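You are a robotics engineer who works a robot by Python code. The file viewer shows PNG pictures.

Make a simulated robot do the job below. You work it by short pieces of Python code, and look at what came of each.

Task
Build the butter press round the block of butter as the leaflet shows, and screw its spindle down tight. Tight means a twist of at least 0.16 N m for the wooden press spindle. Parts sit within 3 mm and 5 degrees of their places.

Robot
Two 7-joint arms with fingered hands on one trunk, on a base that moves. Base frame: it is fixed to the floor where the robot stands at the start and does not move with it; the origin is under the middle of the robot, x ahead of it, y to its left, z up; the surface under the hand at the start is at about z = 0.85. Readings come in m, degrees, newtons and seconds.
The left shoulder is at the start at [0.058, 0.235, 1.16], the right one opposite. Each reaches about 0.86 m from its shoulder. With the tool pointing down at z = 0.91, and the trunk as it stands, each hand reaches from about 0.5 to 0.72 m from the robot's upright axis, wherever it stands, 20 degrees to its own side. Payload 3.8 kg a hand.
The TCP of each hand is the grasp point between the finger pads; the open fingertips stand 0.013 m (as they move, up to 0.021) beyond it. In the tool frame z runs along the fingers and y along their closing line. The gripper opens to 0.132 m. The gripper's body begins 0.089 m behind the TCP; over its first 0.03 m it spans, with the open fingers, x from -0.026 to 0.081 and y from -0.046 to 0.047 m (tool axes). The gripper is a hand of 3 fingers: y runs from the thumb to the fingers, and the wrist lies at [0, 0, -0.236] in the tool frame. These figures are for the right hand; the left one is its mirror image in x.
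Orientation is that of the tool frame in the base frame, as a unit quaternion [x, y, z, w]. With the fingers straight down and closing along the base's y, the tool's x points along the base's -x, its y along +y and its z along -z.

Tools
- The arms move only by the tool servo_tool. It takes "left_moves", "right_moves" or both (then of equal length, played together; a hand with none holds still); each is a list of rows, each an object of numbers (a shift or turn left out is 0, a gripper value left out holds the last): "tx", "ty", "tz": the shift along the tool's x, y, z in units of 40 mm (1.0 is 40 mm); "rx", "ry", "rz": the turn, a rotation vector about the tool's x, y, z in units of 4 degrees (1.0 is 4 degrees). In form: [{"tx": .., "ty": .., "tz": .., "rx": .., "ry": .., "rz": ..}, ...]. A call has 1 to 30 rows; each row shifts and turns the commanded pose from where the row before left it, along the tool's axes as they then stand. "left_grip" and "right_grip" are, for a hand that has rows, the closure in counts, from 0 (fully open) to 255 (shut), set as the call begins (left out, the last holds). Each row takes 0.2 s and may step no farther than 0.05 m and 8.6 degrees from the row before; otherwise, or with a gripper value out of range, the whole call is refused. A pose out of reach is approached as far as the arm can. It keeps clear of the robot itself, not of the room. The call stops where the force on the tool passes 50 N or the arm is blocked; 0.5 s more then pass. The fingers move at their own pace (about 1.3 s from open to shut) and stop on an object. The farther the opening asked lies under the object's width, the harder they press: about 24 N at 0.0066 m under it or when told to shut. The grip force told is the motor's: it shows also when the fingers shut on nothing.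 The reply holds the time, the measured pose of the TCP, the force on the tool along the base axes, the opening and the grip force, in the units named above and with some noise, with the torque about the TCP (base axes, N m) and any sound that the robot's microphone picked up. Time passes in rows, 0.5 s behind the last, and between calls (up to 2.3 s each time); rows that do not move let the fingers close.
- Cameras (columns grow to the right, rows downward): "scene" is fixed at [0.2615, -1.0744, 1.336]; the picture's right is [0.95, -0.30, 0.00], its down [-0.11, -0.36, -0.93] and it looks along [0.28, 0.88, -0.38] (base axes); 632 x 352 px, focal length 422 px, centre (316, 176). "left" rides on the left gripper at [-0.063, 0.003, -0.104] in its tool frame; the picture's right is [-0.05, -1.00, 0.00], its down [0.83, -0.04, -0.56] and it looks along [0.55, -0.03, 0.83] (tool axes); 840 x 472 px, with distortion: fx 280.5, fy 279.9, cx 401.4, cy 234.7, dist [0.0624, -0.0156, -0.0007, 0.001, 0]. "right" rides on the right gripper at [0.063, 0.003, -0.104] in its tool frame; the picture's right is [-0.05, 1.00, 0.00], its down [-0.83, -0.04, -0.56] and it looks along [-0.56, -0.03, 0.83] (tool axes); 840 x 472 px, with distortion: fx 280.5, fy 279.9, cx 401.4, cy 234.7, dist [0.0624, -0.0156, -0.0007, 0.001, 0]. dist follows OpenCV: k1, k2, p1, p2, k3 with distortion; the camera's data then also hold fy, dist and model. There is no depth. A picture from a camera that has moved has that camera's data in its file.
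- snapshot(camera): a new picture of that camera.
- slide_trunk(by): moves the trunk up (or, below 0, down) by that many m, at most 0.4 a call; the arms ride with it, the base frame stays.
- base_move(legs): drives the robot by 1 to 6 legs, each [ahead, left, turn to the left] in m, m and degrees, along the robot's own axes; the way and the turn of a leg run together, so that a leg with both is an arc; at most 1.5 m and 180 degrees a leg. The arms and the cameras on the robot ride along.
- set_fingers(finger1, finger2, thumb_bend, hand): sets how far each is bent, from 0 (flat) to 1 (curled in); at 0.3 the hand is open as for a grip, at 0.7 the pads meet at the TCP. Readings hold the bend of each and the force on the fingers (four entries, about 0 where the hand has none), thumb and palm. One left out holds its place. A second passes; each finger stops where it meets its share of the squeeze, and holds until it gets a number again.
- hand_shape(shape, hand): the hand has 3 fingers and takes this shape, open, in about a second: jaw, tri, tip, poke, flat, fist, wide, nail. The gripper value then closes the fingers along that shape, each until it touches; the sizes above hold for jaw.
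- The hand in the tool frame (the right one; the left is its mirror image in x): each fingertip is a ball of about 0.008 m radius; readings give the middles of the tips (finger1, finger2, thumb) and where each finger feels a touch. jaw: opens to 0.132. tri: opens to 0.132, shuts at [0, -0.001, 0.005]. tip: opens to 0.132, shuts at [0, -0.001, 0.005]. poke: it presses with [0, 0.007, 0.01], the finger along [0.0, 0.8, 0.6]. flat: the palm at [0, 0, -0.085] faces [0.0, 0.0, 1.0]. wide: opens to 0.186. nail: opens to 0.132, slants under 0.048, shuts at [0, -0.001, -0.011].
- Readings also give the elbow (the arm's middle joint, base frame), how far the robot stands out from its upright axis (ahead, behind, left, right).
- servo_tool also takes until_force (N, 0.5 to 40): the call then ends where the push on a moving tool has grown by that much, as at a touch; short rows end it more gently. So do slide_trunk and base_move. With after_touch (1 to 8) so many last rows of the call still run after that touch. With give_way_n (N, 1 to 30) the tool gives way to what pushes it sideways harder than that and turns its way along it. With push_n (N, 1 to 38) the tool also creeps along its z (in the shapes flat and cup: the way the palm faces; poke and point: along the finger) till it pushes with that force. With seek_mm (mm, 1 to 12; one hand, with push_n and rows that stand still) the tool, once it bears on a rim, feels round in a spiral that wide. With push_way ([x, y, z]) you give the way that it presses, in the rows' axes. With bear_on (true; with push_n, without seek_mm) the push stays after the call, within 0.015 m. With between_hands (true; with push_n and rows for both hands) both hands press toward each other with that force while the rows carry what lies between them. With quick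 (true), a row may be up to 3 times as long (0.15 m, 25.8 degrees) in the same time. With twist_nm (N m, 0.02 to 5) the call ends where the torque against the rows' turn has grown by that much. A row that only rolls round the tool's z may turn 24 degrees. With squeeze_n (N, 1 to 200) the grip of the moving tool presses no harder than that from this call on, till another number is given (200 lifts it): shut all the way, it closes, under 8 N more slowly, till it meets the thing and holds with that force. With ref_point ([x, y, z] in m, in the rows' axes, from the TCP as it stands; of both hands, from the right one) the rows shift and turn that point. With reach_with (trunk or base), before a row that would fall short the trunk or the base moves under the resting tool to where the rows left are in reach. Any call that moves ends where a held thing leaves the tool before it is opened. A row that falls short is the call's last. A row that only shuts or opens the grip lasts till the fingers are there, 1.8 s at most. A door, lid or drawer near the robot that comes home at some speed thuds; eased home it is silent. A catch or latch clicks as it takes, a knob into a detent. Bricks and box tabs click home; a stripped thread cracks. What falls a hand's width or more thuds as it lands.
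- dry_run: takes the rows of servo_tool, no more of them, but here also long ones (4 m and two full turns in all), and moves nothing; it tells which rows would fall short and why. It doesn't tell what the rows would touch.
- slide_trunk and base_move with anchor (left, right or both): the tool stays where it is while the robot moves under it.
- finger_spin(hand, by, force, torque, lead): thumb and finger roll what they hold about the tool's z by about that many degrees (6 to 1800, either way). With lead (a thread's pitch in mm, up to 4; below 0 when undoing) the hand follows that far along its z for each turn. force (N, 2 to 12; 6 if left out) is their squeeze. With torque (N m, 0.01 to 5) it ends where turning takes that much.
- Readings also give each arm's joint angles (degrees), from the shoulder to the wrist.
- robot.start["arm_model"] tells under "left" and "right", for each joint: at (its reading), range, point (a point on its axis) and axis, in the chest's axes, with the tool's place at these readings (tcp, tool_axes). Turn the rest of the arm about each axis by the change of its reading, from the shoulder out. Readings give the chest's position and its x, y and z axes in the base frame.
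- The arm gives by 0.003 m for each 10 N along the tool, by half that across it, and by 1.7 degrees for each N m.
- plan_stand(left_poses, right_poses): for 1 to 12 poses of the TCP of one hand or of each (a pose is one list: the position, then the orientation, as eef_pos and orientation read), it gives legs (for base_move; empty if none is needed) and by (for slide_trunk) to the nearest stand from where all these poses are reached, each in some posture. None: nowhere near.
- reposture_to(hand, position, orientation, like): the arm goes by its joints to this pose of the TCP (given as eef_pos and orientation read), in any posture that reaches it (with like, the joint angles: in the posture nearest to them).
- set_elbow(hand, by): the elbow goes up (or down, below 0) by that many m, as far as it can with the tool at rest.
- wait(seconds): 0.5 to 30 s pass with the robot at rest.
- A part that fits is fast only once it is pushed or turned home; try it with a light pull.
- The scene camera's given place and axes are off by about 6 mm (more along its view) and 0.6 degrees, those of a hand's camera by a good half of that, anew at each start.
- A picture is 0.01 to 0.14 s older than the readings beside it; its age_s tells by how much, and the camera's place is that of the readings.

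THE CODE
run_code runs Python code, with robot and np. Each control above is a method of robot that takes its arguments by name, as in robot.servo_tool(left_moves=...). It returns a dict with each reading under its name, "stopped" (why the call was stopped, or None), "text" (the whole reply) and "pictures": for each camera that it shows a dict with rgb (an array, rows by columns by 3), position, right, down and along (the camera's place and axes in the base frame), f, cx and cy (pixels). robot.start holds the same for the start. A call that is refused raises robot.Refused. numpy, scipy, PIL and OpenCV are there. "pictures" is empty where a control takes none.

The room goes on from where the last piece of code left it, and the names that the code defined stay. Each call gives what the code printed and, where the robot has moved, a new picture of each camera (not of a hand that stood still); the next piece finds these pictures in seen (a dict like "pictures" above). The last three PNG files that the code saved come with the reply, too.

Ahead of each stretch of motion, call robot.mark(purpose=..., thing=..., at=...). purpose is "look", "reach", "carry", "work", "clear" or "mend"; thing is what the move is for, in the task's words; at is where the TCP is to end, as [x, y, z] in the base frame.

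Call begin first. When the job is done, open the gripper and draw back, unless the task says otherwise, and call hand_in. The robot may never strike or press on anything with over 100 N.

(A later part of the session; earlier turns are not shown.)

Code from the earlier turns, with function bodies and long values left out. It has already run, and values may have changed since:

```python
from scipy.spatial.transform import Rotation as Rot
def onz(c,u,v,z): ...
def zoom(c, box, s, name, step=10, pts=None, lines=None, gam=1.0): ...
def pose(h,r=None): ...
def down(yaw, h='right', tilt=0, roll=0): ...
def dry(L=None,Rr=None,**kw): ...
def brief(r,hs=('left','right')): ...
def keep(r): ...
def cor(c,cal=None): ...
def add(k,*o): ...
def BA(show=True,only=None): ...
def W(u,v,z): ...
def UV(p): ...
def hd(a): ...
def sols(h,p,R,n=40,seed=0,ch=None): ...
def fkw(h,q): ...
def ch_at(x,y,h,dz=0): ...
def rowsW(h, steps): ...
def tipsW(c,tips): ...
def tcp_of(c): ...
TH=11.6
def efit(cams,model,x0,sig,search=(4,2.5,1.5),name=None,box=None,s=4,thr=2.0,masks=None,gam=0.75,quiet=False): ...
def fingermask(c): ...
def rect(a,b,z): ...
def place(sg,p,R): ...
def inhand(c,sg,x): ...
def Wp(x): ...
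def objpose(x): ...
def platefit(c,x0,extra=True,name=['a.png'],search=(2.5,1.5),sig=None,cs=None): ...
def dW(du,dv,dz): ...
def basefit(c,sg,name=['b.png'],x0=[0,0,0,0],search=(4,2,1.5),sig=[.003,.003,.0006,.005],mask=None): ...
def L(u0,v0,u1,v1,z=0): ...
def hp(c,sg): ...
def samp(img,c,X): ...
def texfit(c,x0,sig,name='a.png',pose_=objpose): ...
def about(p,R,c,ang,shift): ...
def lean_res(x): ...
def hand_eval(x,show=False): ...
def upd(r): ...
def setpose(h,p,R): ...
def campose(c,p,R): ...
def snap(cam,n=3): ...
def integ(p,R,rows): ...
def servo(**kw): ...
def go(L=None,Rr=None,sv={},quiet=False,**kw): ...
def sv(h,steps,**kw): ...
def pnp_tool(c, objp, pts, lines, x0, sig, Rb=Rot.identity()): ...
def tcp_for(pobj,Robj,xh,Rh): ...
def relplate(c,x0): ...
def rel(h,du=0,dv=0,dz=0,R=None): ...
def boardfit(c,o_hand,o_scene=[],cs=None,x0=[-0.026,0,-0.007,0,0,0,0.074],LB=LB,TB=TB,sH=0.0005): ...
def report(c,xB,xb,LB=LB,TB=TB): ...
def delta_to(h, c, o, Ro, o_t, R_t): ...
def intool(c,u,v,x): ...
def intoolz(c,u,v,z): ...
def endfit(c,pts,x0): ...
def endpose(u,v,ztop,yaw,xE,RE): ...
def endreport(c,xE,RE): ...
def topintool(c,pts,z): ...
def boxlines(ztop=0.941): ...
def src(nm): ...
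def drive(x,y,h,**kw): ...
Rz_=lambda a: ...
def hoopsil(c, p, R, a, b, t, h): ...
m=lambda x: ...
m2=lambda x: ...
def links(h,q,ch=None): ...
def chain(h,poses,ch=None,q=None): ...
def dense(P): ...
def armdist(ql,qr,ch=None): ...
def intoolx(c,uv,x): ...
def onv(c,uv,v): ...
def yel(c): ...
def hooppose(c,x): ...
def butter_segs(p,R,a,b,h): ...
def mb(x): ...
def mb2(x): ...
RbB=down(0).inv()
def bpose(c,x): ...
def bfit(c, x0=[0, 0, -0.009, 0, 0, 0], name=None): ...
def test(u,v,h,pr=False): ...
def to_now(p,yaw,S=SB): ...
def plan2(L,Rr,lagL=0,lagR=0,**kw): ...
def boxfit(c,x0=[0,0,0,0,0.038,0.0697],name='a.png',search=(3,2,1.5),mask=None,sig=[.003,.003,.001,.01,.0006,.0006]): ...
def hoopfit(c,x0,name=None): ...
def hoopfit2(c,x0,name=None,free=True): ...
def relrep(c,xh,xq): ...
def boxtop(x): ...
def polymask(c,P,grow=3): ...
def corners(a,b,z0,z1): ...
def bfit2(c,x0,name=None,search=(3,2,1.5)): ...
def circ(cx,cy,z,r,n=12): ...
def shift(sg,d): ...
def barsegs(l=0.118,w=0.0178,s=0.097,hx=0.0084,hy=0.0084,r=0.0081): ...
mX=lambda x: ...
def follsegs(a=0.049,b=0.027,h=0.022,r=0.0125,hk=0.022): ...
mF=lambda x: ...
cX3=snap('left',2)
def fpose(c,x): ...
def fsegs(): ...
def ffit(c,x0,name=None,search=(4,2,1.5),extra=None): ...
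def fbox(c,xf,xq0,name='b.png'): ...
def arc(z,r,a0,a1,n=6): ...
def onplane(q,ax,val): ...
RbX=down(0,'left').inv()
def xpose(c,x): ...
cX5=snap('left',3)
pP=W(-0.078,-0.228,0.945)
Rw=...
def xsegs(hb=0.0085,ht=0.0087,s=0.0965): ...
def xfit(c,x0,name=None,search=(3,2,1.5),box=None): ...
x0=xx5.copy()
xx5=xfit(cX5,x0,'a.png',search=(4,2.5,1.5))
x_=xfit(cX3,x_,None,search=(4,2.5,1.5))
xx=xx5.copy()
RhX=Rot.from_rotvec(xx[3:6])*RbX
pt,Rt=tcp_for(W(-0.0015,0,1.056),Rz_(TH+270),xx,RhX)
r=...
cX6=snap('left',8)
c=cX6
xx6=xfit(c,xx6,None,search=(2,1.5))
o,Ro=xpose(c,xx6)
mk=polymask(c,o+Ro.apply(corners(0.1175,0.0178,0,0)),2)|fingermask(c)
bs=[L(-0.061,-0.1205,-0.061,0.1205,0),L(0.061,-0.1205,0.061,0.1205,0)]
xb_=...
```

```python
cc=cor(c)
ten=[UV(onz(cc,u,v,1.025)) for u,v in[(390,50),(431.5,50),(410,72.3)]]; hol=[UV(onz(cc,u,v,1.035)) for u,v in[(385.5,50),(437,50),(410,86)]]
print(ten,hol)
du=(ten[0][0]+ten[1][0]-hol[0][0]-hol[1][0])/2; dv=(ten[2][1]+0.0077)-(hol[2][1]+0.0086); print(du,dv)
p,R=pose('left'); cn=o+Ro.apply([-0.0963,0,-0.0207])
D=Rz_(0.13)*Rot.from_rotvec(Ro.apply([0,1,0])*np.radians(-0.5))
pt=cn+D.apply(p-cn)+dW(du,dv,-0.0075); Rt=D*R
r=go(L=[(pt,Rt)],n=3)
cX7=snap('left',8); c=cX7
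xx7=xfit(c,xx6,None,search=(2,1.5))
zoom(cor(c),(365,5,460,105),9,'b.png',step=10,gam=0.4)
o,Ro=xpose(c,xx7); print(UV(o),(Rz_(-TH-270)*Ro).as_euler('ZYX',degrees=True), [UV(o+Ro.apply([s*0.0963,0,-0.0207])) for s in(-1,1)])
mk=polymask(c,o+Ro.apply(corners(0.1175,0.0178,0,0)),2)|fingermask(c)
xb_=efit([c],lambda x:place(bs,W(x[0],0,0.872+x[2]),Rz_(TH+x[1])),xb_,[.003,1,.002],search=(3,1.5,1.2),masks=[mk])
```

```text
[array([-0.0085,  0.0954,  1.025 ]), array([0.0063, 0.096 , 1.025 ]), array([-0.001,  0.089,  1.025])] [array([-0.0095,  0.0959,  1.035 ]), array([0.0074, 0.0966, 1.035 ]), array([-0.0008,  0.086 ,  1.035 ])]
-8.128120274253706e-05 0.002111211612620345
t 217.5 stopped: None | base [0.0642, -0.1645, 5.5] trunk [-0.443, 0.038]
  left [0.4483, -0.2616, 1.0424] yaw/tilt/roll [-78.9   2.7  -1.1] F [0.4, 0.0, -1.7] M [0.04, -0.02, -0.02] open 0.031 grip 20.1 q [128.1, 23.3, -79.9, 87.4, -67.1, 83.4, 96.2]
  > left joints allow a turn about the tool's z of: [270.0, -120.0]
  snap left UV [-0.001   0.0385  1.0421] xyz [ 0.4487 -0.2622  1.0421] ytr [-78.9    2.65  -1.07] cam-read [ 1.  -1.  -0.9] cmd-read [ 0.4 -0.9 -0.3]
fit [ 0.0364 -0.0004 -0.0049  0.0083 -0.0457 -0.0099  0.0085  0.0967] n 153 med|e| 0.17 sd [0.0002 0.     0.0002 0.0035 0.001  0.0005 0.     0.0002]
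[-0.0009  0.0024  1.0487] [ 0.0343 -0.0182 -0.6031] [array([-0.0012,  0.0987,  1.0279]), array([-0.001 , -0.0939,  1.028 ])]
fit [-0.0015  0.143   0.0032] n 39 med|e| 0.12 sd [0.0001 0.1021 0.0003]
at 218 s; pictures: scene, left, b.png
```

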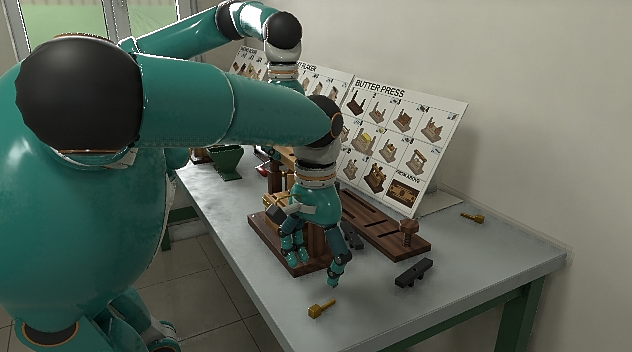

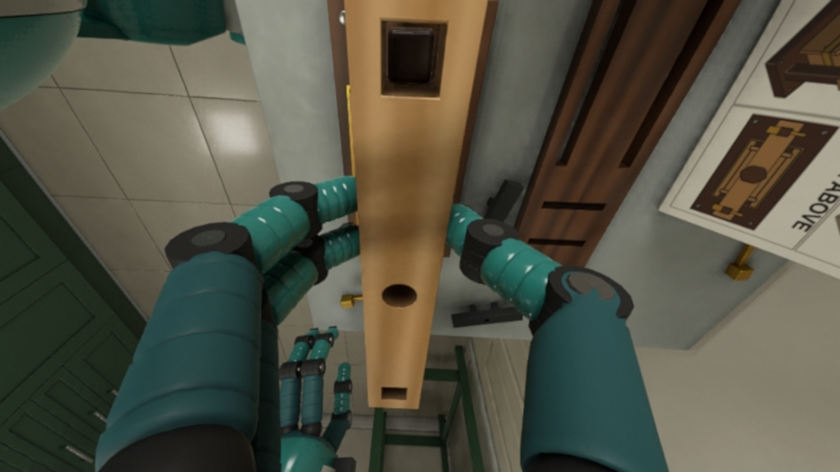

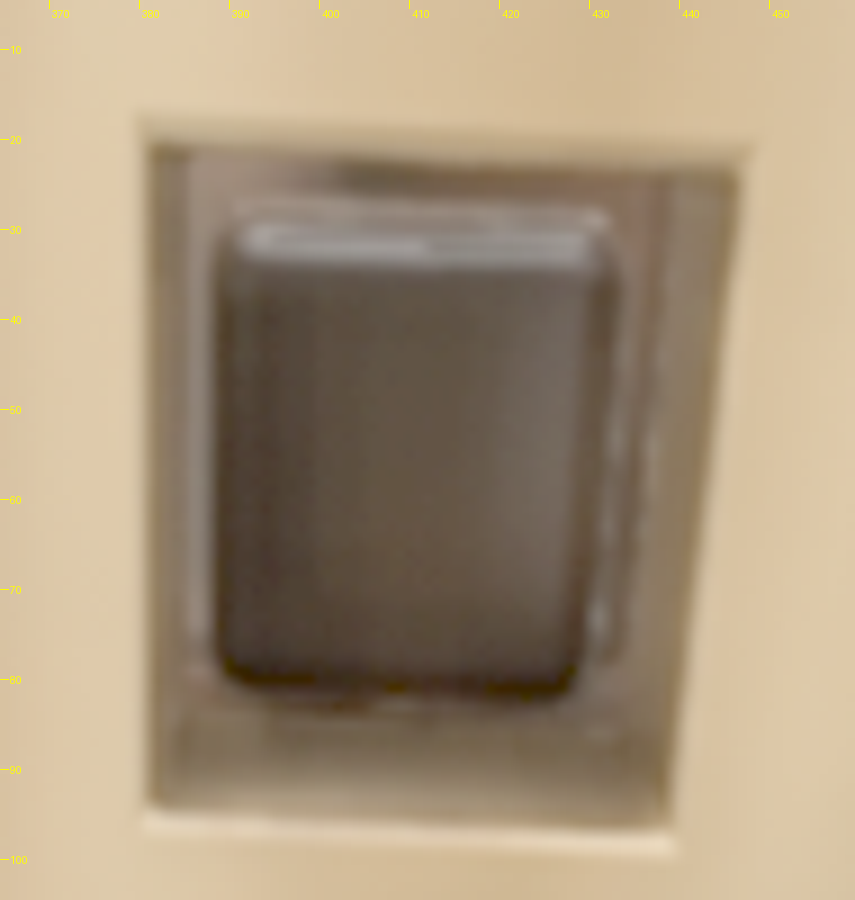

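```python
r=sv('left',[dW(-0.0003,-0.0004,-0.001)]+[dW(0,0,-0.002)]*5,until_force=2.5)
cX8=snap('left',6); c=cX8
xx8=xfit(c,xx7,None,search=(3,2,1.5))
o,Ro=xpose(c,xx8); print(UV(o),(Rz_(-TH-270)*Ro).as_euler('ZYX',degrees=True), [UV(o+Ro.apply([s*0.0963,0,-0.0207])) for s in(-1,1)])
zoom(cor(c),(365,5,460,105),9,'b.png',step=10,gam=0.5)
zoom(cor(c),(350,365,440,425),10,'c.png',step=10,gam=0.5)
```

```text
t 219.0 stopped: None | base [0.0642, -0.1645, 5.5] trunk [-0.443, 0.038]
  left [0.4478, -0.2644, 1.0317] yaw/tilt/roll [-79.    2.7  -1.1] F [0.4, 0.4, -1.7] M [-0.01, 0.03, 0.01] open 0.031 grip 20.1 q [127.4, 22.9, -80.5, 88.0, -67.9, 82.4, 96.7]
  > left joints allow a turn about the tool's z of: [270.0, -120.0]
   UV [-0.0017  0.0374  1.0313] tips [[-0.0114, 0.0223, 0.0046], [0.011, 0.0223, 0.0056], [-0.0001, -0.0238, 0.0041]] ff [9.4, 9.5, 0.0, 0.1, 19.3, 0.1]
  snap left UV [-0.0019  0.0369  1.0316] xyz [ 0.4481 -0.264   1.0316] ytr [-79.04   2.67  -1.04] cam-read [0.5 0.  0.4] cmd-read [ 0.5  1.  -0.4]
fit [ 0.0366 -0.0006 -0.0049  0.0444 -0.0378 -0.0111  0.0081  0.0967] n 166 med|e| 0.22 sd [0.0002 0.     0.0002 0.0049 0.0013 0.0006 0.     0.0002]
[-0.0017  0.0005  1.0382] [ 0.0087 -0.5124  1.483 ] [array([-0.0012,  0.0966,  1.0166]), array([-0.0011, -0.096 ,  1.0184])]
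at 219 s; pictures: scene, left, b.png, c.png
```

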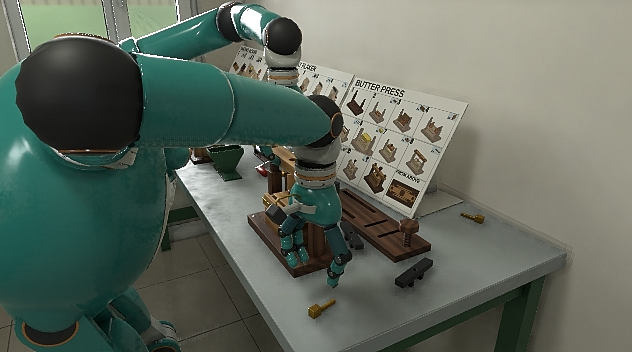

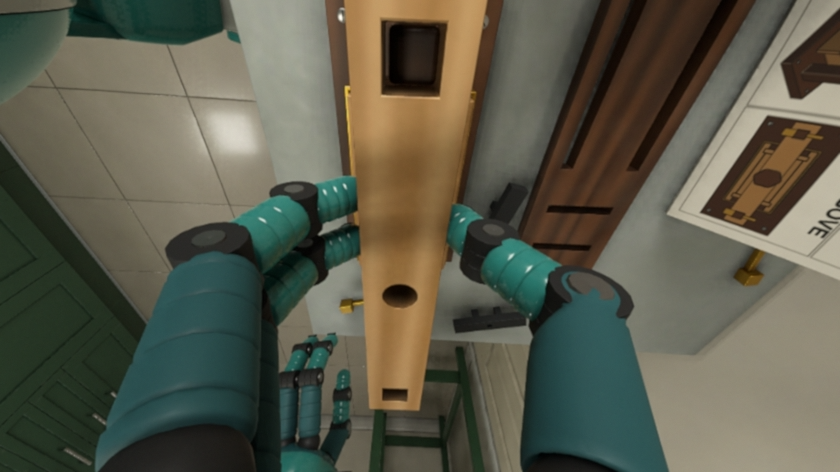

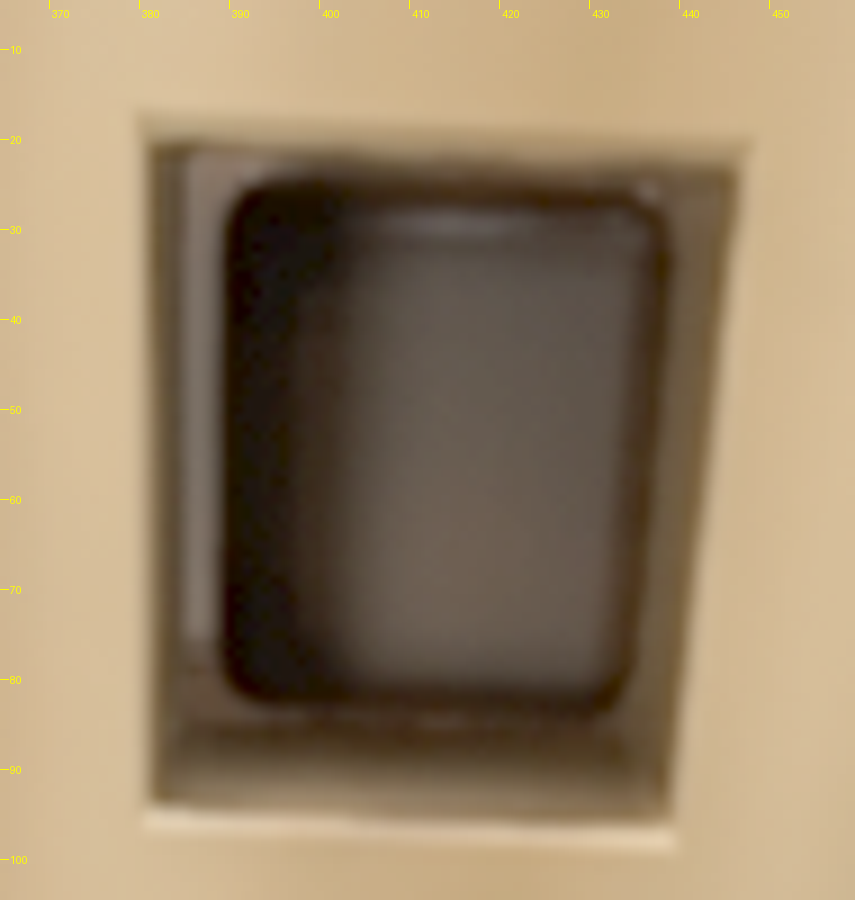

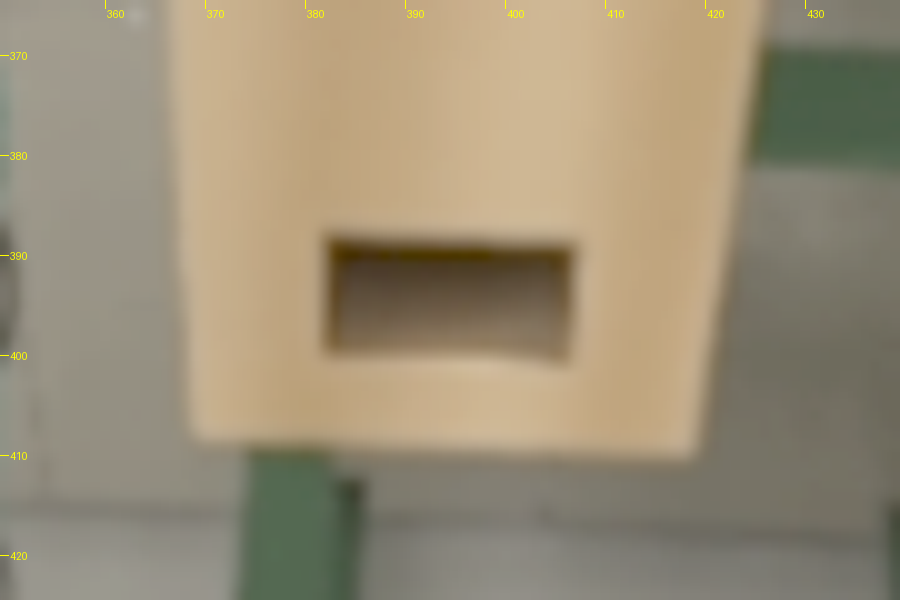

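```python
r=sv('left',[dW(0.0003,0,-0.003)]+[dW(0,0,-0.004)]*7+[dW(0,0,-0.002)]*6,until_force=4)
cX9=snap('left',6); c=cX9
xx9=xfit(c,xx8,None,search=(3,2,1.5))
o,Ro=xpose(c,xx9); print(UV(o),(Rz_(-TH-270)*Ro).as_euler('ZYX',degrees=True), [UV(o+Ro.apply([s*0.0963,0,-0.0207])) for s in(-1,1)])
```

```text
t 222.2 stopped: stopped in row 14 (left hand): the force on the tool changed by as much as was asked; the commanded pose now lies on the row's line, as far along as the tool got | base [0.0642, -0.1645, 5.5] trunk [-0.444, 0.037]
  left [0.447, -0.2629, 0.9941] yaw/tilt/roll [-78.9   2.5  -0.9] F [-0.3, -0.7, 0.6] M [0.03, -0.01, 0.0] open 0.0311 grip 20.1 q [124.5, 22.0, -82.9, 89.9, -71.1, 79.0, 98.0]
  > left joints allow a turn about the tool's z of: [270.0, -120.0]
  > stopped in row 14 (left hand): the force on the tool changed by as much as was asked; the commanded pose now lies on the row's line, as far along as the tool got
   UV [-0.0028  0.0381  0.9941] tips [[-0.0114, 0.0223, 0.0046], [0.011, 0.0223, 0.0056], [-0.0001, -0.0238, 0.0041]] ff [9.7, 9.6, 0.0, 0.0, 19.5, 0.1]
  snap left UV [-0.0019  0.0378  0.9941] xyz [ 0.448  -0.263   0.9941] ytr [-78.92   2.64  -0.94] cam-read [ 2.9 -0.4  0.1] cmd-read 
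fit [ 0.0368 -0.0006 -0.0047  0.0187 -0.0437 -0.0117  0.0087  0.0954] n 133 med|e| 0.14 sd [0.0002 0.     0.0002 0.0049 0.0012 0.0006 0.0001 0.0002]
[-0.0016  0.0013  1.0005] [ 0.1348 -0.1311  0.1156] [array([-0.0017,  0.0975,  0.9796]), array([-0.0013, -0.0951,  0.98  ])]
at 222 s; pictures: scene, left
```

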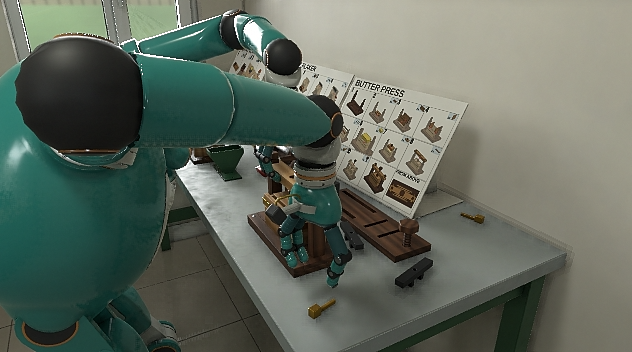

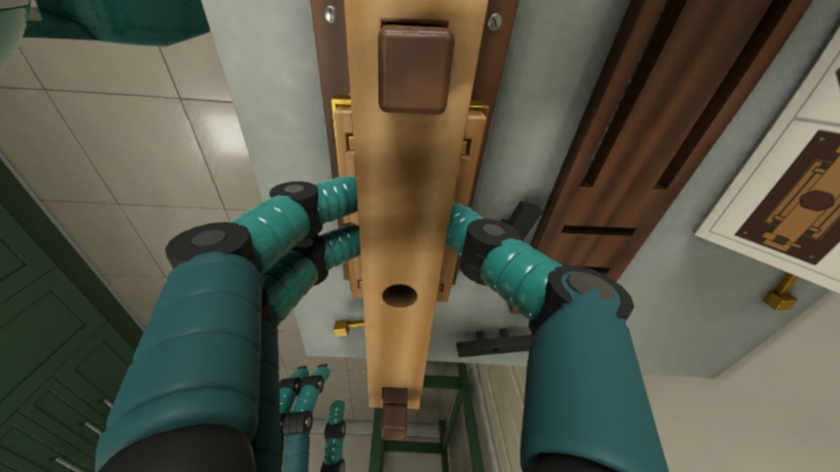

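```python
cP1=snap('right',5); c=cP1
def pinsegs(l=0.017,w=0.0065,h=0.016,sw=0.003,sh=0.006,sl=0.039):
    # origin: bottom centre of the head; x along the shaft
    return rect(l/2,w,h)+[L(-l/2,-w,-l/2,w,0),L(l/2+0.012,-sw,l/2+sl,-sw,sh),L(l/2+0.012,sw,l/2+sl,sw,sh),L(l/2+sl,-sw,l/2+sl,sw,sh)]
p0=W(-0.0761,-0.2279,0.85)
mP=lambda x:place(pinsegs(*x[3:]),[x[0],x[1],0.85],Rz_(x[2]))
xP=efit([c],mP,[p0[0],p0[1],26.7,0.017,0.0065,0.016,0.003,0.006,0.039],[.003,.003,3,.001,.0005,.001,.0005,.0005,.002],search=(3,2,1.5))
zoom(cor(c),(370,135,430,225),10,'a.png',step=10,gam=0.7,lines=mP(xP))
zoom(cor(c),(370,135,430,225),10,'b.png',step=10,gam=0.7)
zoom(cor(c),(380,370,460,472),9,'c.png',step=10,gam=0.7)
```

```text
snap right UV [-0.0782 -0.2288  0.9441] xyz [ 0.4268 -0.5396  0.9441] ytr [26.84  0.06  0.19] cam-read [ 0.1  0.5 -0.2] cmd-read [0.1 0.9 0.8]
fit [ 0.429  -0.539  25.33    0.0168  0.0064  0.0158  0.0023  0.006   0.0387] n 56 med|e| 0.11 sd [0.0002 0.0001 0.1993 0.0002 0.0001 0.0005 0.0001 0.0004 0.0004]
at 222 s; pictures: a.png, b.png, c.png
```

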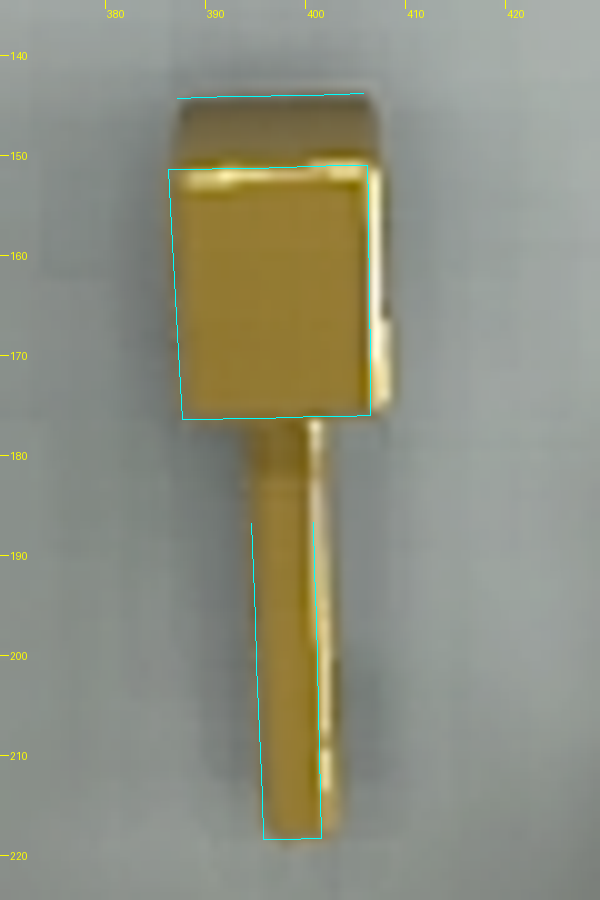

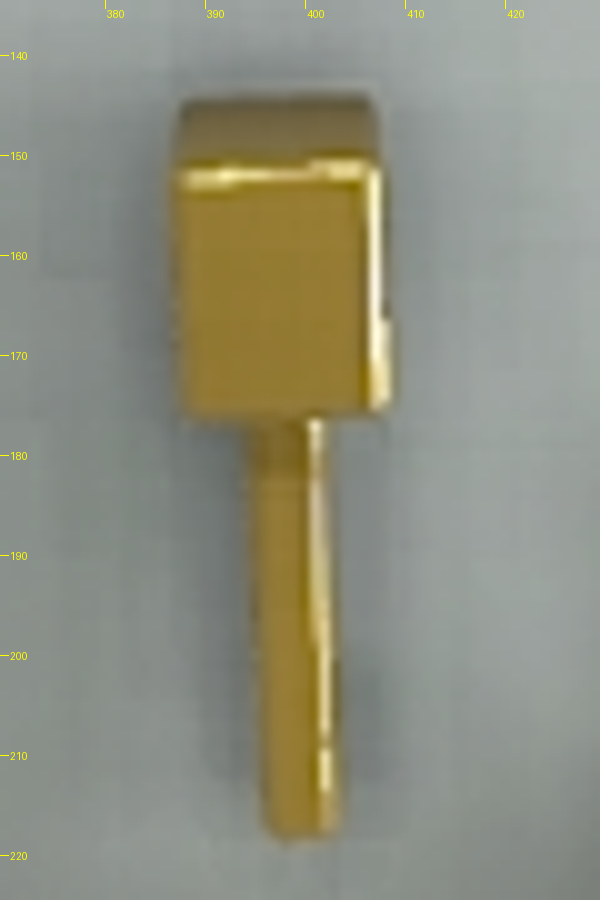

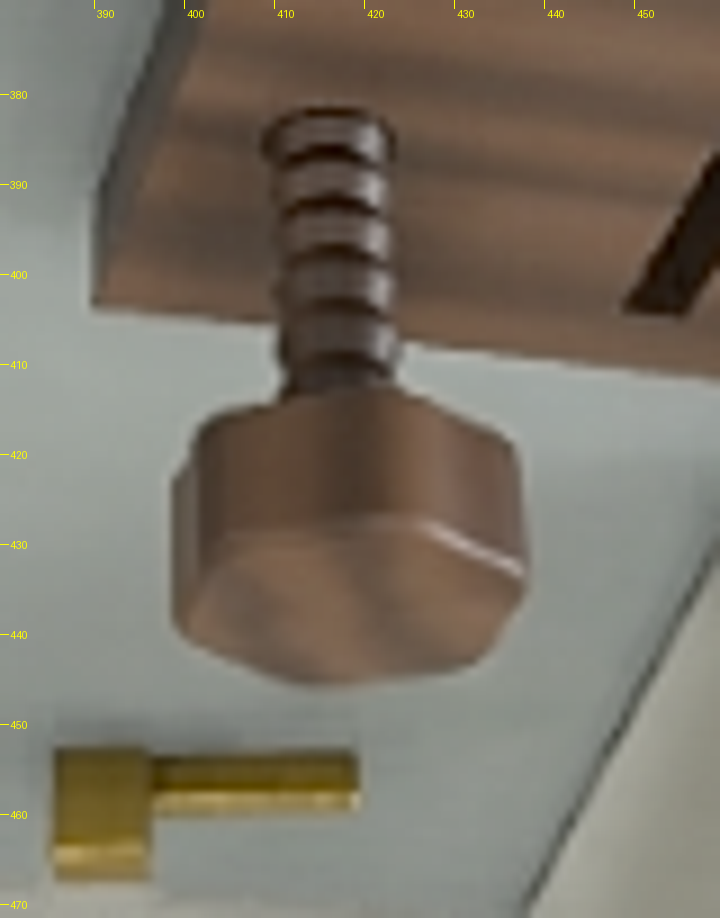

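```python
cc=cor(c)
hc=onz(cc,397.5,163.7,0.866); tp=onz(cc,399.4,216,0.856); ang=np.degrees(np.arctan2(*(tp-hc)[[1,0]])); print(hc,tp,ang)
hc=(onz(cc,397.1,151.2,0.866)+onz(cc,397.9,176.2,0.866))/2; print(hc)
RP=down(ang); pPg=np.array([hc[0],hc[1],0.8645])
robot.mark(purpose='clear',thing='crossbar',at=[float(x) for x in W(-0.03,0.27,1.10)])
r=sv('left',[dW(0,0,0)]*2,grip=110)
if r['left_opening']>0.05:
    robot.mark(purpose='reach',thing='first brass pin',at=[float(x) for x in pPg])
    Lw=[(W(-0.002,0.04,1.06),down(281.6,'left',4)),(W(-0.012,0.12,1.10),down(281.6,'left',8)),(W(-0.03,0.27,1.10),down(281.6,'left',12))]
    r=go(L=Lw,Rr=[(pPg+[0,0,0.03],RP),(pPg+[0,0,0.004],RP)],blend=1,vmax=0.04,sv=dict(right_grip=198))
    cP2=snap('right',4); cl=snap('left',3)
    zoom(cor(cP2),(320,150,480,320),6,'a.png',step=10,gam=0.7,pts=[cP2['tcp'][0]+cP2['tcp'][1].apply([0,0,z]) for z in(0.0,0.0025)])
    print(r['right_fingertips'])
```

```text
[ 0.4285 -0.5387  0.866 ] [ 0.4693 -0.5193  0.856 ] 25.39059697575969
[ 0.4287 -0.5386  0.866 ]
t 223.8 stopped: None | base [0.0642, -0.1645, 5.5] trunk [-0.444, 0.037]
  left [0.4469, -0.2629, 0.9941] yaw/tilt/roll [-79.    2.7  -1.1] F [0.2, -0.8, 0.5] M [-0.01, 0.0, -0.03] open 0.0751 grip 0.0 q [124.5, 22.0, -82.9, 89.9, -71.1, 79.0, 98.0]
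  > left joints allow a turn about the tool's z of: [270.0, -120.0]
   UV [-0.0022  0.0379  0.9941] tips [[-0.0114, 0.0455, 0.005], [0.0121, 0.0448, 0.0054], [-0.0001, -0.047, 0.0057]] ff [0.0, 0.0, 0.0, 0.0, 0.0, 0.0]
t 226.1 stopped: None | base [0.0642, -0.1645, 5.5] trunk [-0.444, 0.037]
  left [0.3757, -0.0404, 1.1004] yaw/tilt/roll [-78.2  12.1   0.1] F [-0.3, 0.0, 0.8] M [0.0, 0.02, 0.0] open 0.0751 grip 0.2 q [120.6, 72.8, -67.1, 129.7, -59.0, 81.7, 92.9]
  right [0.4277, -0.5362, 0.8694] yaw/tilt/roll [25.4  0.2  0.2] F [-0.4, 0.5, 0.1] M [0.01, 0.03, 0.0] open 0.0292 grip 0.1 q [71.2, 108.8, -75.2, 128.5, -88.2, 63.1, 108.4]
  > left joints allow a turn about the tool's z of: [280.0, -90.0]
  > right joints allow a turn about the tool's z of: [60.0, -280.0]
  snap right UV [-0.0766 -0.2269  0.8691] xyz [ 0.428  -0.5373  0.8691] ytr [25.39  0.13  0.18] cam-read [-0.  -2.2 -0.1] cmd-read [ 0.7 -1.7 -0.6]
  snap left UV [-0.0288  0.2703  1.1001] xyz [ 0.3748 -0.0407  1.1001] ytr [-78.28  12.07   0.13] cam-read [-1.5 -0.3 -0.7] cmd-read [-1.4 -0.6 -0.3]
[[0.0127, 0.0231, 0.004], [-0.012, 0.0224, 0.0046], [0.0, -0.0233, 0.0034]]
at 226 s; pictures: scene, right, left, a.png
```

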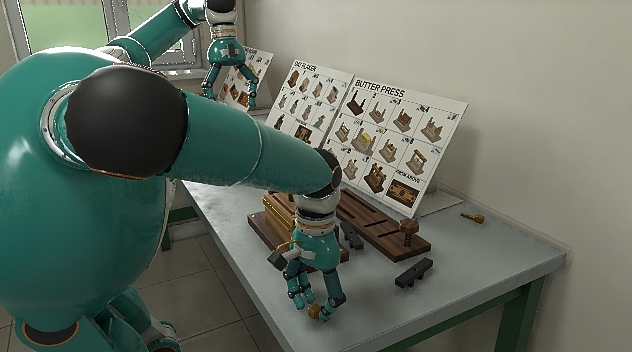

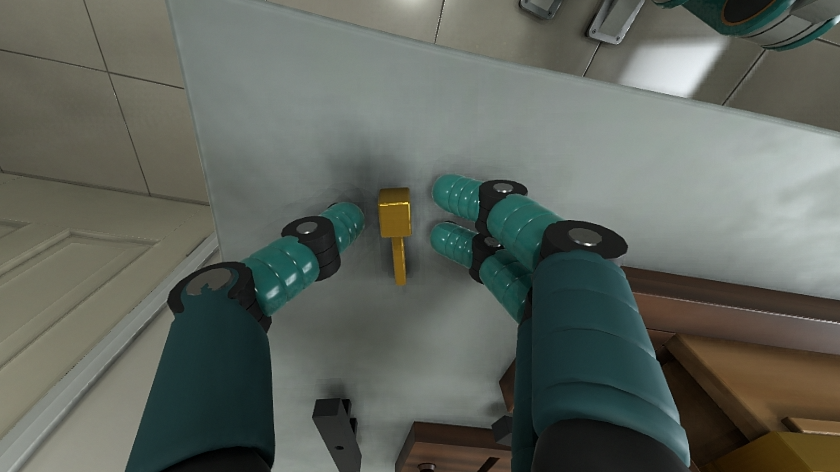

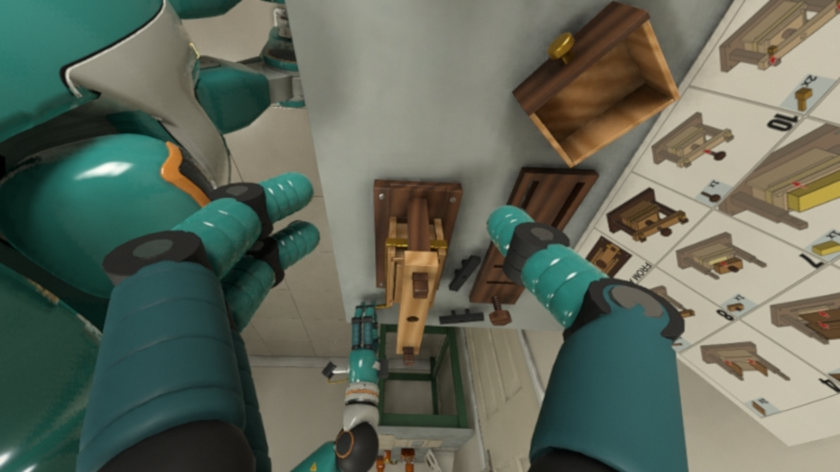

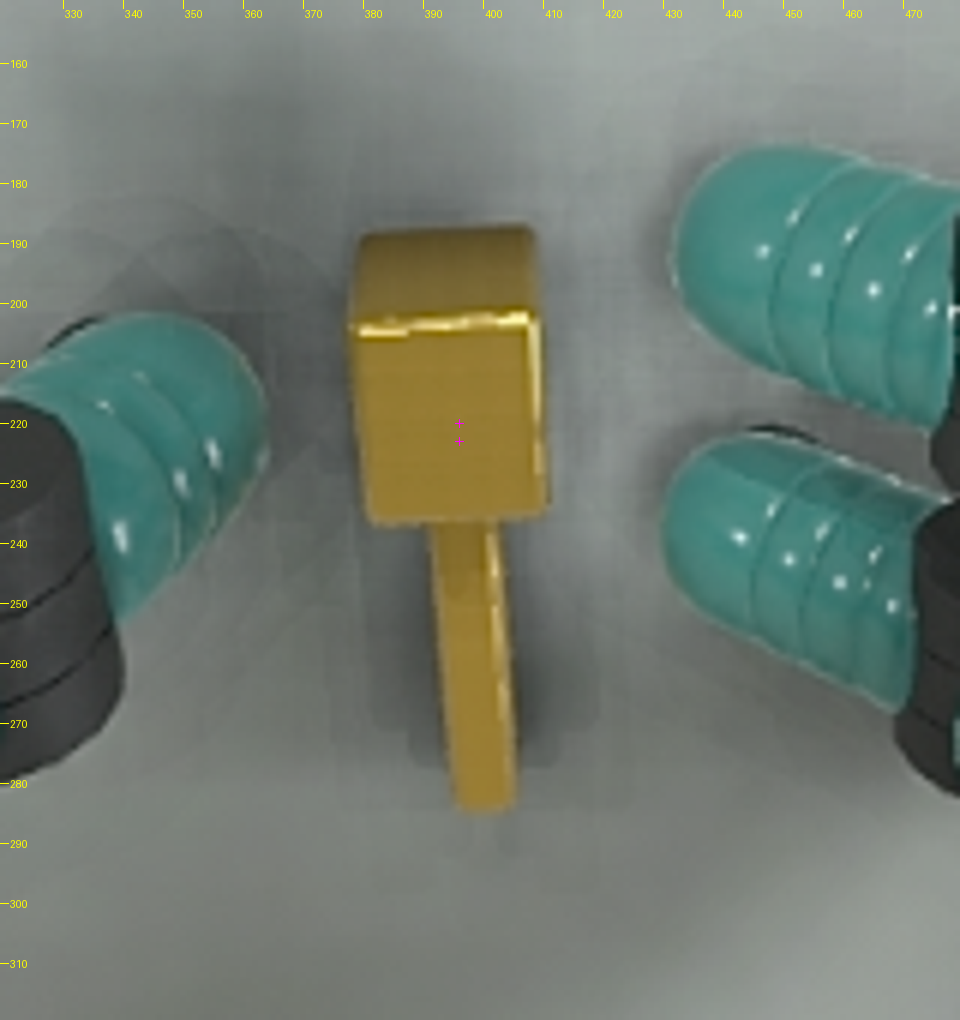

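```python
c=cP2
def pin_pnp(c,cs,extra=[],x0=None):
    # corners of the head's top: rear-left, rear-right, front-right, front-left (picture left = +y of the pin)
    l,w,h=0.0085,0.007,0.016
    pts=[((-l,w,h),cs[0]),((-l,-w,h),cs[1]),((l,-w,h),cs[2]),((l,w,h),cs[3])]+extra
    return pnp_tool(c,None,pts,[],np.array(x0 if x0 is not None else [0,0,0.018,0,0,0]),[.003,.003,.003,.03,.05,.05],Rb=RbB)
Pt=topintool(c,[(377.8,203.5),(409.3,201.0),(410.7,235.3),(380.8,237.2)],0.866); print(Pt,Pt.mean(0))
print(topintool(c,[(400.3,285.3)],0.856), topintool(c,[(379.5,188.3),(408.5,186.7)],0.85))
p,R=pose('right'); m=Pt.mean(0)
st=R.apply([m[0],m[1]+0.0003,0]); st[2]=0.8645-c['tcp'][0][2]
r=sv('right',[st/2,st/2])
r=sv('right',[dW(0,0,0)]*3,grip=241,squeeze_n=12); print(r['right_touch'])
cP3=snap('right',4)
zoom(cor(cP3),(320,150,480,320),6,'a.png',step=10,gam=0.7)
```

```text
[[ 0.008  -0.0072  0.0031]
 [ 0.0085  0.006   0.0031]
 [-0.0087  0.006   0.0032]
 [-0.009  -0.0075  0.0031]] [-0.0003 -0.0007  0.0031]
[[-0.0487 -0.0007  0.0132]] [[ 0.0077 -0.0075  0.0191]
 [ 0.0078  0.006   0.0191]]
t 226.7 stopped: None | base [0.0642, -0.1645, 5.5] trunk [-0.444, 0.037]
  right [0.4281, -0.5369, 0.865] yaw/tilt/roll [25.4  0.2  0.2] F [-0.2, 0.5, 0.0] M [-0.02, 0.03, 0.02] open 0.0292 grip 0.1 q [70.9, 108.4, -75.4, 128.4, -88.8, 62.7, 108.7]
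  > right joints allow a turn about the tool's z of: [60.0, -280.0]
   UV [-0.0761 -0.2274  0.8644] tips [[0.0127, 0.0231, 0.004], [-0.012, 0.0224, 0.0046], [0.0, -0.0233, 0.0034]] ff [0.0, 0.1, 0.0, 0.0, 0.0, 0.0]
t 228.4 stopped: None | base [0.0642, -0.1645, 5.5] trunk [-0.444, 0.037]
  right [0.4281, -0.5369, 0.8647] yaw/tilt/roll [25.4  0.2  0.2] F [0.1, -0.7, -0.9] M [-0.04, -0.04, -0.01] open 0.0115 grip 8.4 q [70.8, 108.4, -75.5, 128.4, -88.8, 62.7, 108.7]
  > right joints allow a turn about the tool's z of: [60.0, -280.0]
   UV [-0.0762 -0.2271  0.8645] tips [[0.0113, 0.013, 0.005], [-0.0112, 0.0131, 0.0051], [-0.0003, -0.0112, 0.0035]] ff [3.2, 2.6, 0.1, 0.0, 5.8, 0.1]
[[0.008, 0.008, 0.0049], [-0.0079, 0.0075, 0.0039], [-0.0004, -0.0058, 0.0043]]
  snap right UV [-0.0761 -0.2268  0.8647] xyz [ 0.4285 -0.5372  0.8647] ytr [25.41  0.19  0.17] cam-read [ 1.2 -0.2  0.2] cmd-read [ 0.3 -0.6 -0.2]
at 228 s; pictures: scene, right, a.png
```

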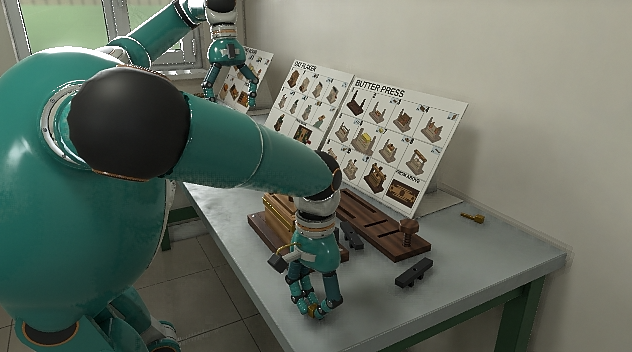

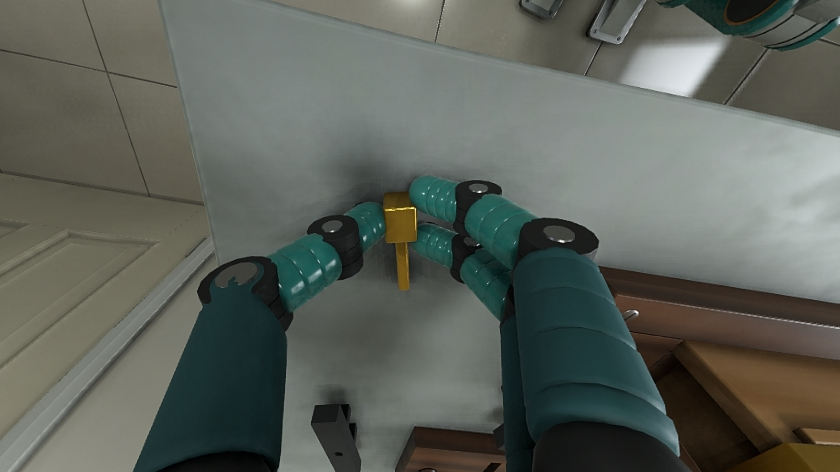

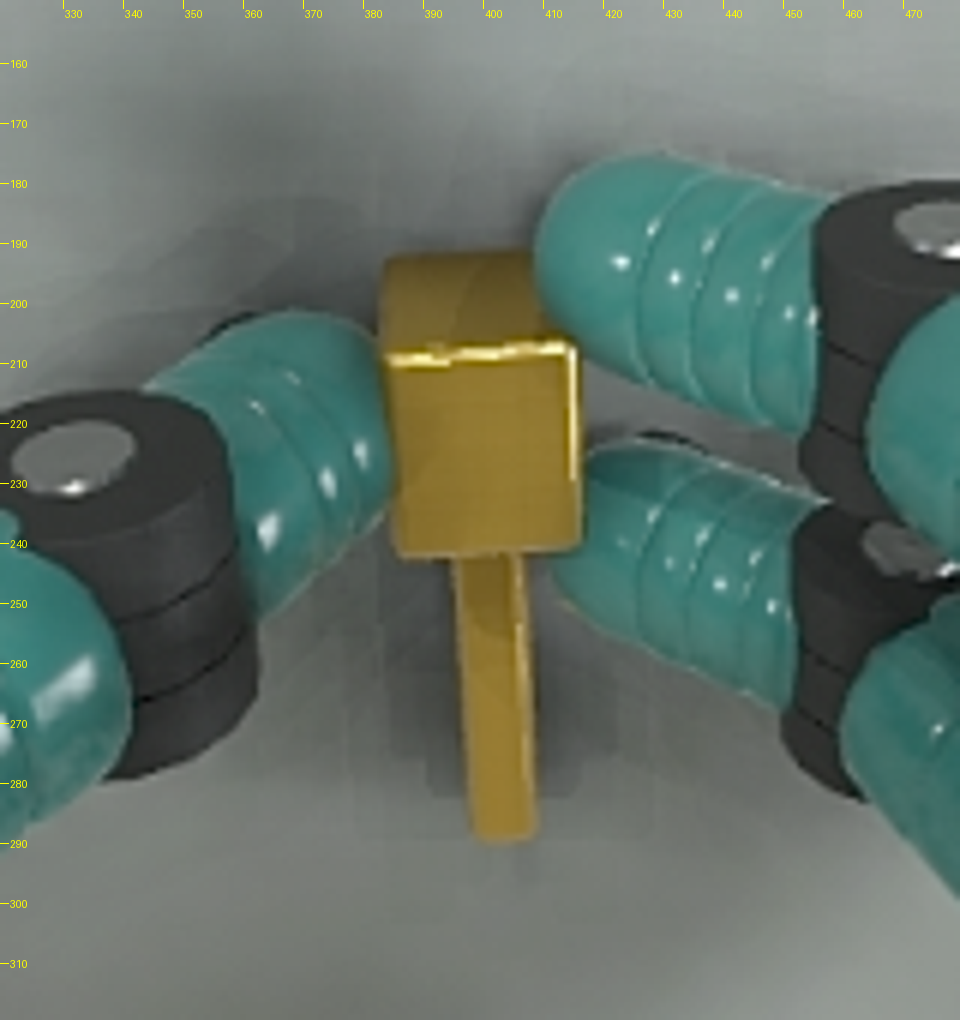

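```python
robot.mark(purpose='carry',thing='first brass pin',at=[float(x) for x in W(-0.026,-0.0963,1.015)])
r=sv('right',[dW(0,0,0.004),dW(0,0,0.008),dW(0,0,0.008)])
cP4=snap('right',4)
def ppose(c,x):
    p,R=c['tcp']; return p+R.apply(x[:3]),R*Rot.from_rotvec(x[3:6])*RbB
PD=dict(l=0.0172,w=0.0068,h=0.016,sw=0.003,sh=0.006,sl=0.0398)
def pinall(l,w,h,sw,sh,sl):
    return rect(l/2,w,h)+[L(-l/2,-w*0.3,-l/2,w,0),L(l/2+0.012,-sw,l/2+sl,-sw,sh),L(l/2+0.012,sw,l/2+sl,sw,sh),L(l/2+sl,-sw,l/2+sl,sw,sh)]
PS=pinall(**PD)
def pfit(c,x0,name=None,search=(2.5,1.5,1.2),sg=None):
    x=efit([yel(c)],lambda x:place(sg or PS[:1]+PS[1:3]+PS[4:],*ppose(c,x)),x0,[.001,.001,.001,.02,.05,.05],search=search,thr=6)
    if name: zoom(cor(c),(340,170,460,320),6.5,name,step=10,gam=0.7,lines=place(PS,*ppose(c,x)))
    return x
zoom(cor(cP4),(320,150,480,320),6,'a.png',step=10,gam=0.7)
xp3=pfit(cP3,[0,0.0012,0.0147,0,0,0],'b.png'); xp4=pfit(cP4,xp3)
```

```text
t 229.5 stopped: None | base [0.0642, -0.1645, 5.5] trunk [-0.444, 0.037]
  right [0.4292, -0.5387, 0.8854] yaw/tilt/roll [25.4  0.2  0.2] F [-0.8, -0.2, -1.8] M [-0.01, 0.02, 0.01] open 0.0116 grip 8.4 q [72.4, 110.1, -73.5, 128.7, -85.7, 65.2, 107.3]
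  > right joints allow a turn about the tool's z of: [60.0, -280.0]
   UV [-0.076  -0.2275  0.8848] tips [[0.0113, 0.013, 0.005], [-0.0112, 0.0131, 0.0051], [-0.0003, -0.0112, 0.0035]] ff [3.4, 2.7, 0.0, 0.0, 6.1, 0.0]
  snap right UV [-0.0758 -0.2283  0.885 ] xyz [ 0.4291 -0.5386  0.885 ] ytr [25.39  0.19  0.19] cam-read [ 0.3 -1.3 -0.8] cmd-read [-0.5  0.8 -0.6]
fit [-0.0018  0.002   0.0169 -0.0115  0.0122  0.0114] n 56 med|e| 0.32 sd [0.0004 0.0002 0.0006 0.0154 0.0072 0.0048]
fit [-0.0016  0.0021  0.0169  0.0014  0.03    0.0185] n 62 med|e| 0.28 sd [0.0003 0.0002 0.0004 0.0148 0.0061 0.0048]
at 229 s; pictures: scene, right, a.png, b.png
```

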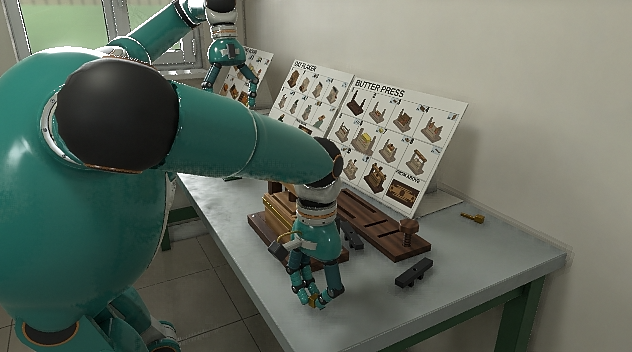

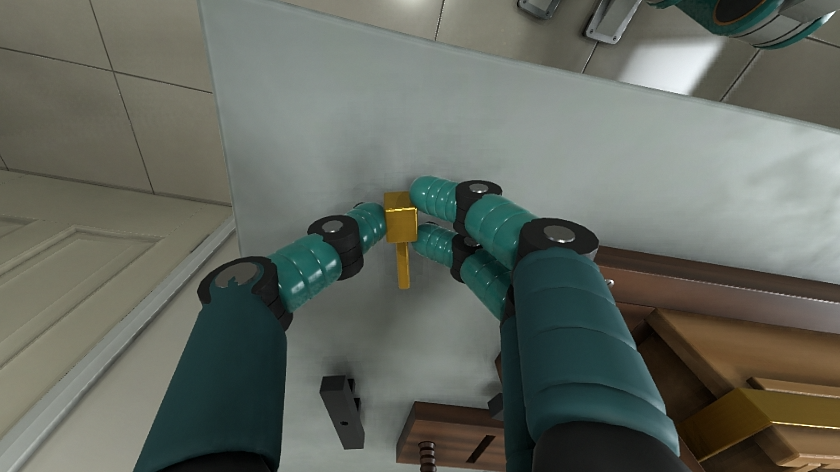

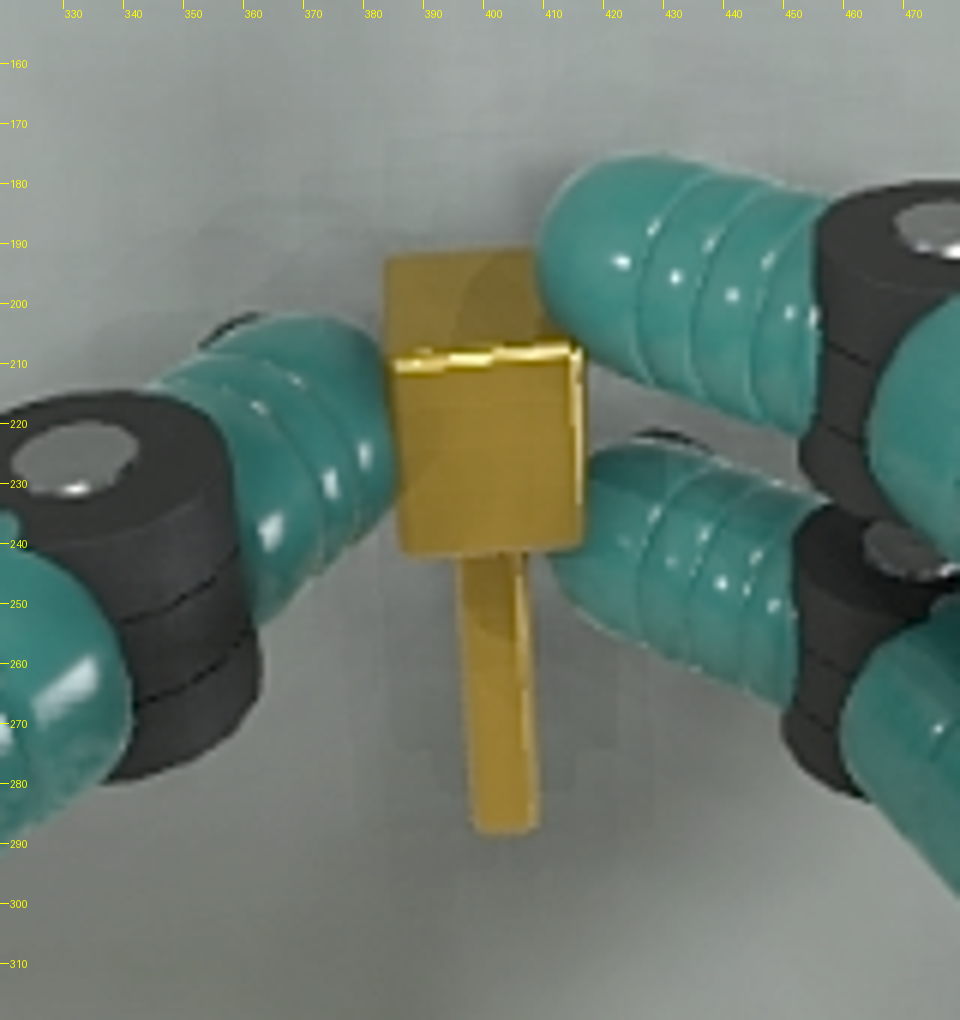

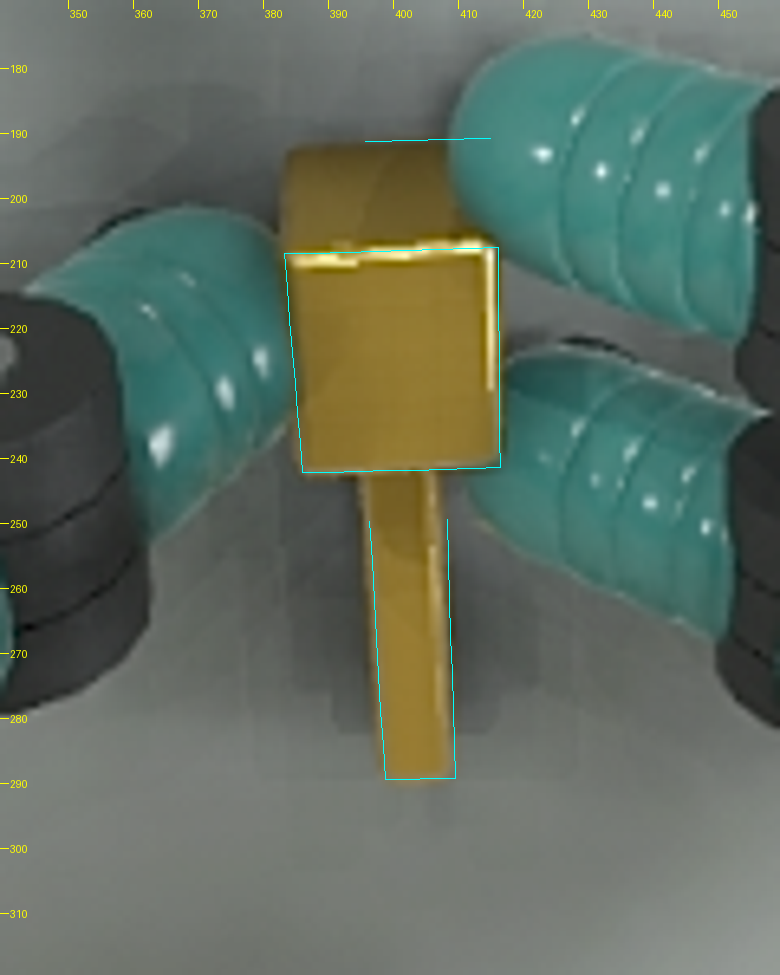

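```python
xpin=np.array([-0.0003,0.0017,0.0147,0,0.018,0.0])
Rh=Rot.from_rotvec(xpin[3:])*RbB
pt,Rt=tcp_for(W(-0.0640,-0.0953,1.0035),Rz_(TH),xpin,Rh); print(UV(pt),(Rt*RbB).as_euler('ZYX',degrees=True))
Rw=[(W(-0.075,-0.21,0.98),down(21)),(pt+dW(-0.006,-0.03,0.016),Rt),(pt,Rt)]
dry(Rr=Rw,blend=1,vmax=0.03)
r=go(Rr=Rw,blend=1,vmax=0.03)
cP5=snap('right',5); cl=snap('left',3); c=cP5
def tenon(v,u=-0.0015): return place(rect(0.0077,0.0077,0.0245),W(u,v,1.0005),Rz_(TH))+place([((-0.0077,s*0.0077,0),(-0.0077,s*0.0077,0.0245)) for s in(-1,1)]+[((-0.0077,s*0.0045,0),(-0.0077,s*0.0045,0.009)) for s in(-1,1)]+[((-0.0077,-0.0045,0.009),(-0.0077,0.0045,0.009)),((-0.0077,-0.0077,0),(-0.0077,0.0077,0))],W(u,v,1.0005),Rz_(TH))
zoom(cor(c),(350,230,460,360),7.5,'a.png',step=10,gam=0.55)
zoom(cor(c),(350,230,460,360),7.5,'b.png',step=10,gam=0.55,lines=tenon(-0.0953))
```

```text
[-0.0646 -0.097   1.0182] [11.6    -1.0313  0.    ]
rows {'right_moves': 9} every row is in reach
right fingertips at the last pose, as now bent (base frame): [[0.4, -0.397, 1.013], [0.424, -0.392, 1.014], [0.417, -0.419, 1.015]]
right my ik [ 91.5  96.8 -56.  136.9 -70.1  90.2 147.9] 0.0
t 231.7 stopped: None | base [0.0642, -0.1645, 5.5] trunk [-0.444, 0.037]
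  right [0.4128, -0.4086, 1.0184] yaw/tilt/roll [11.6  1.2 -0.2] F [-0.2, -0.2, 0.0] M [0.0, 0.01, -0.01] open 0.0113 grip 8.7 q [94.0, 97.1, -58.1, 137.1, -70.1, 89.8, 147.9]
  > right joints allow a turn about the tool's z of: [20.0, -320.0]
  snap right UV [-0.0653 -0.0977  1.0183] xyz [ 0.4131 -0.4085  1.0183] ytr [11.58  1.24 -0.23] cam-read [ 0.1 -0.9  0. ] cmd-read [ 0.6  0.6 -0.1]
  snap left UV [-0.0286  0.2701  1.1003] xyz [ 0.375  -0.0409  1.1003] ytr [-78.3   11.96   0.09] cam-read [-1.5 -0.3 -0.7] cmd-read [-1.7 -0.3 -0.6]
at 232 s; pictures: scene, right, a.png, b.png
```

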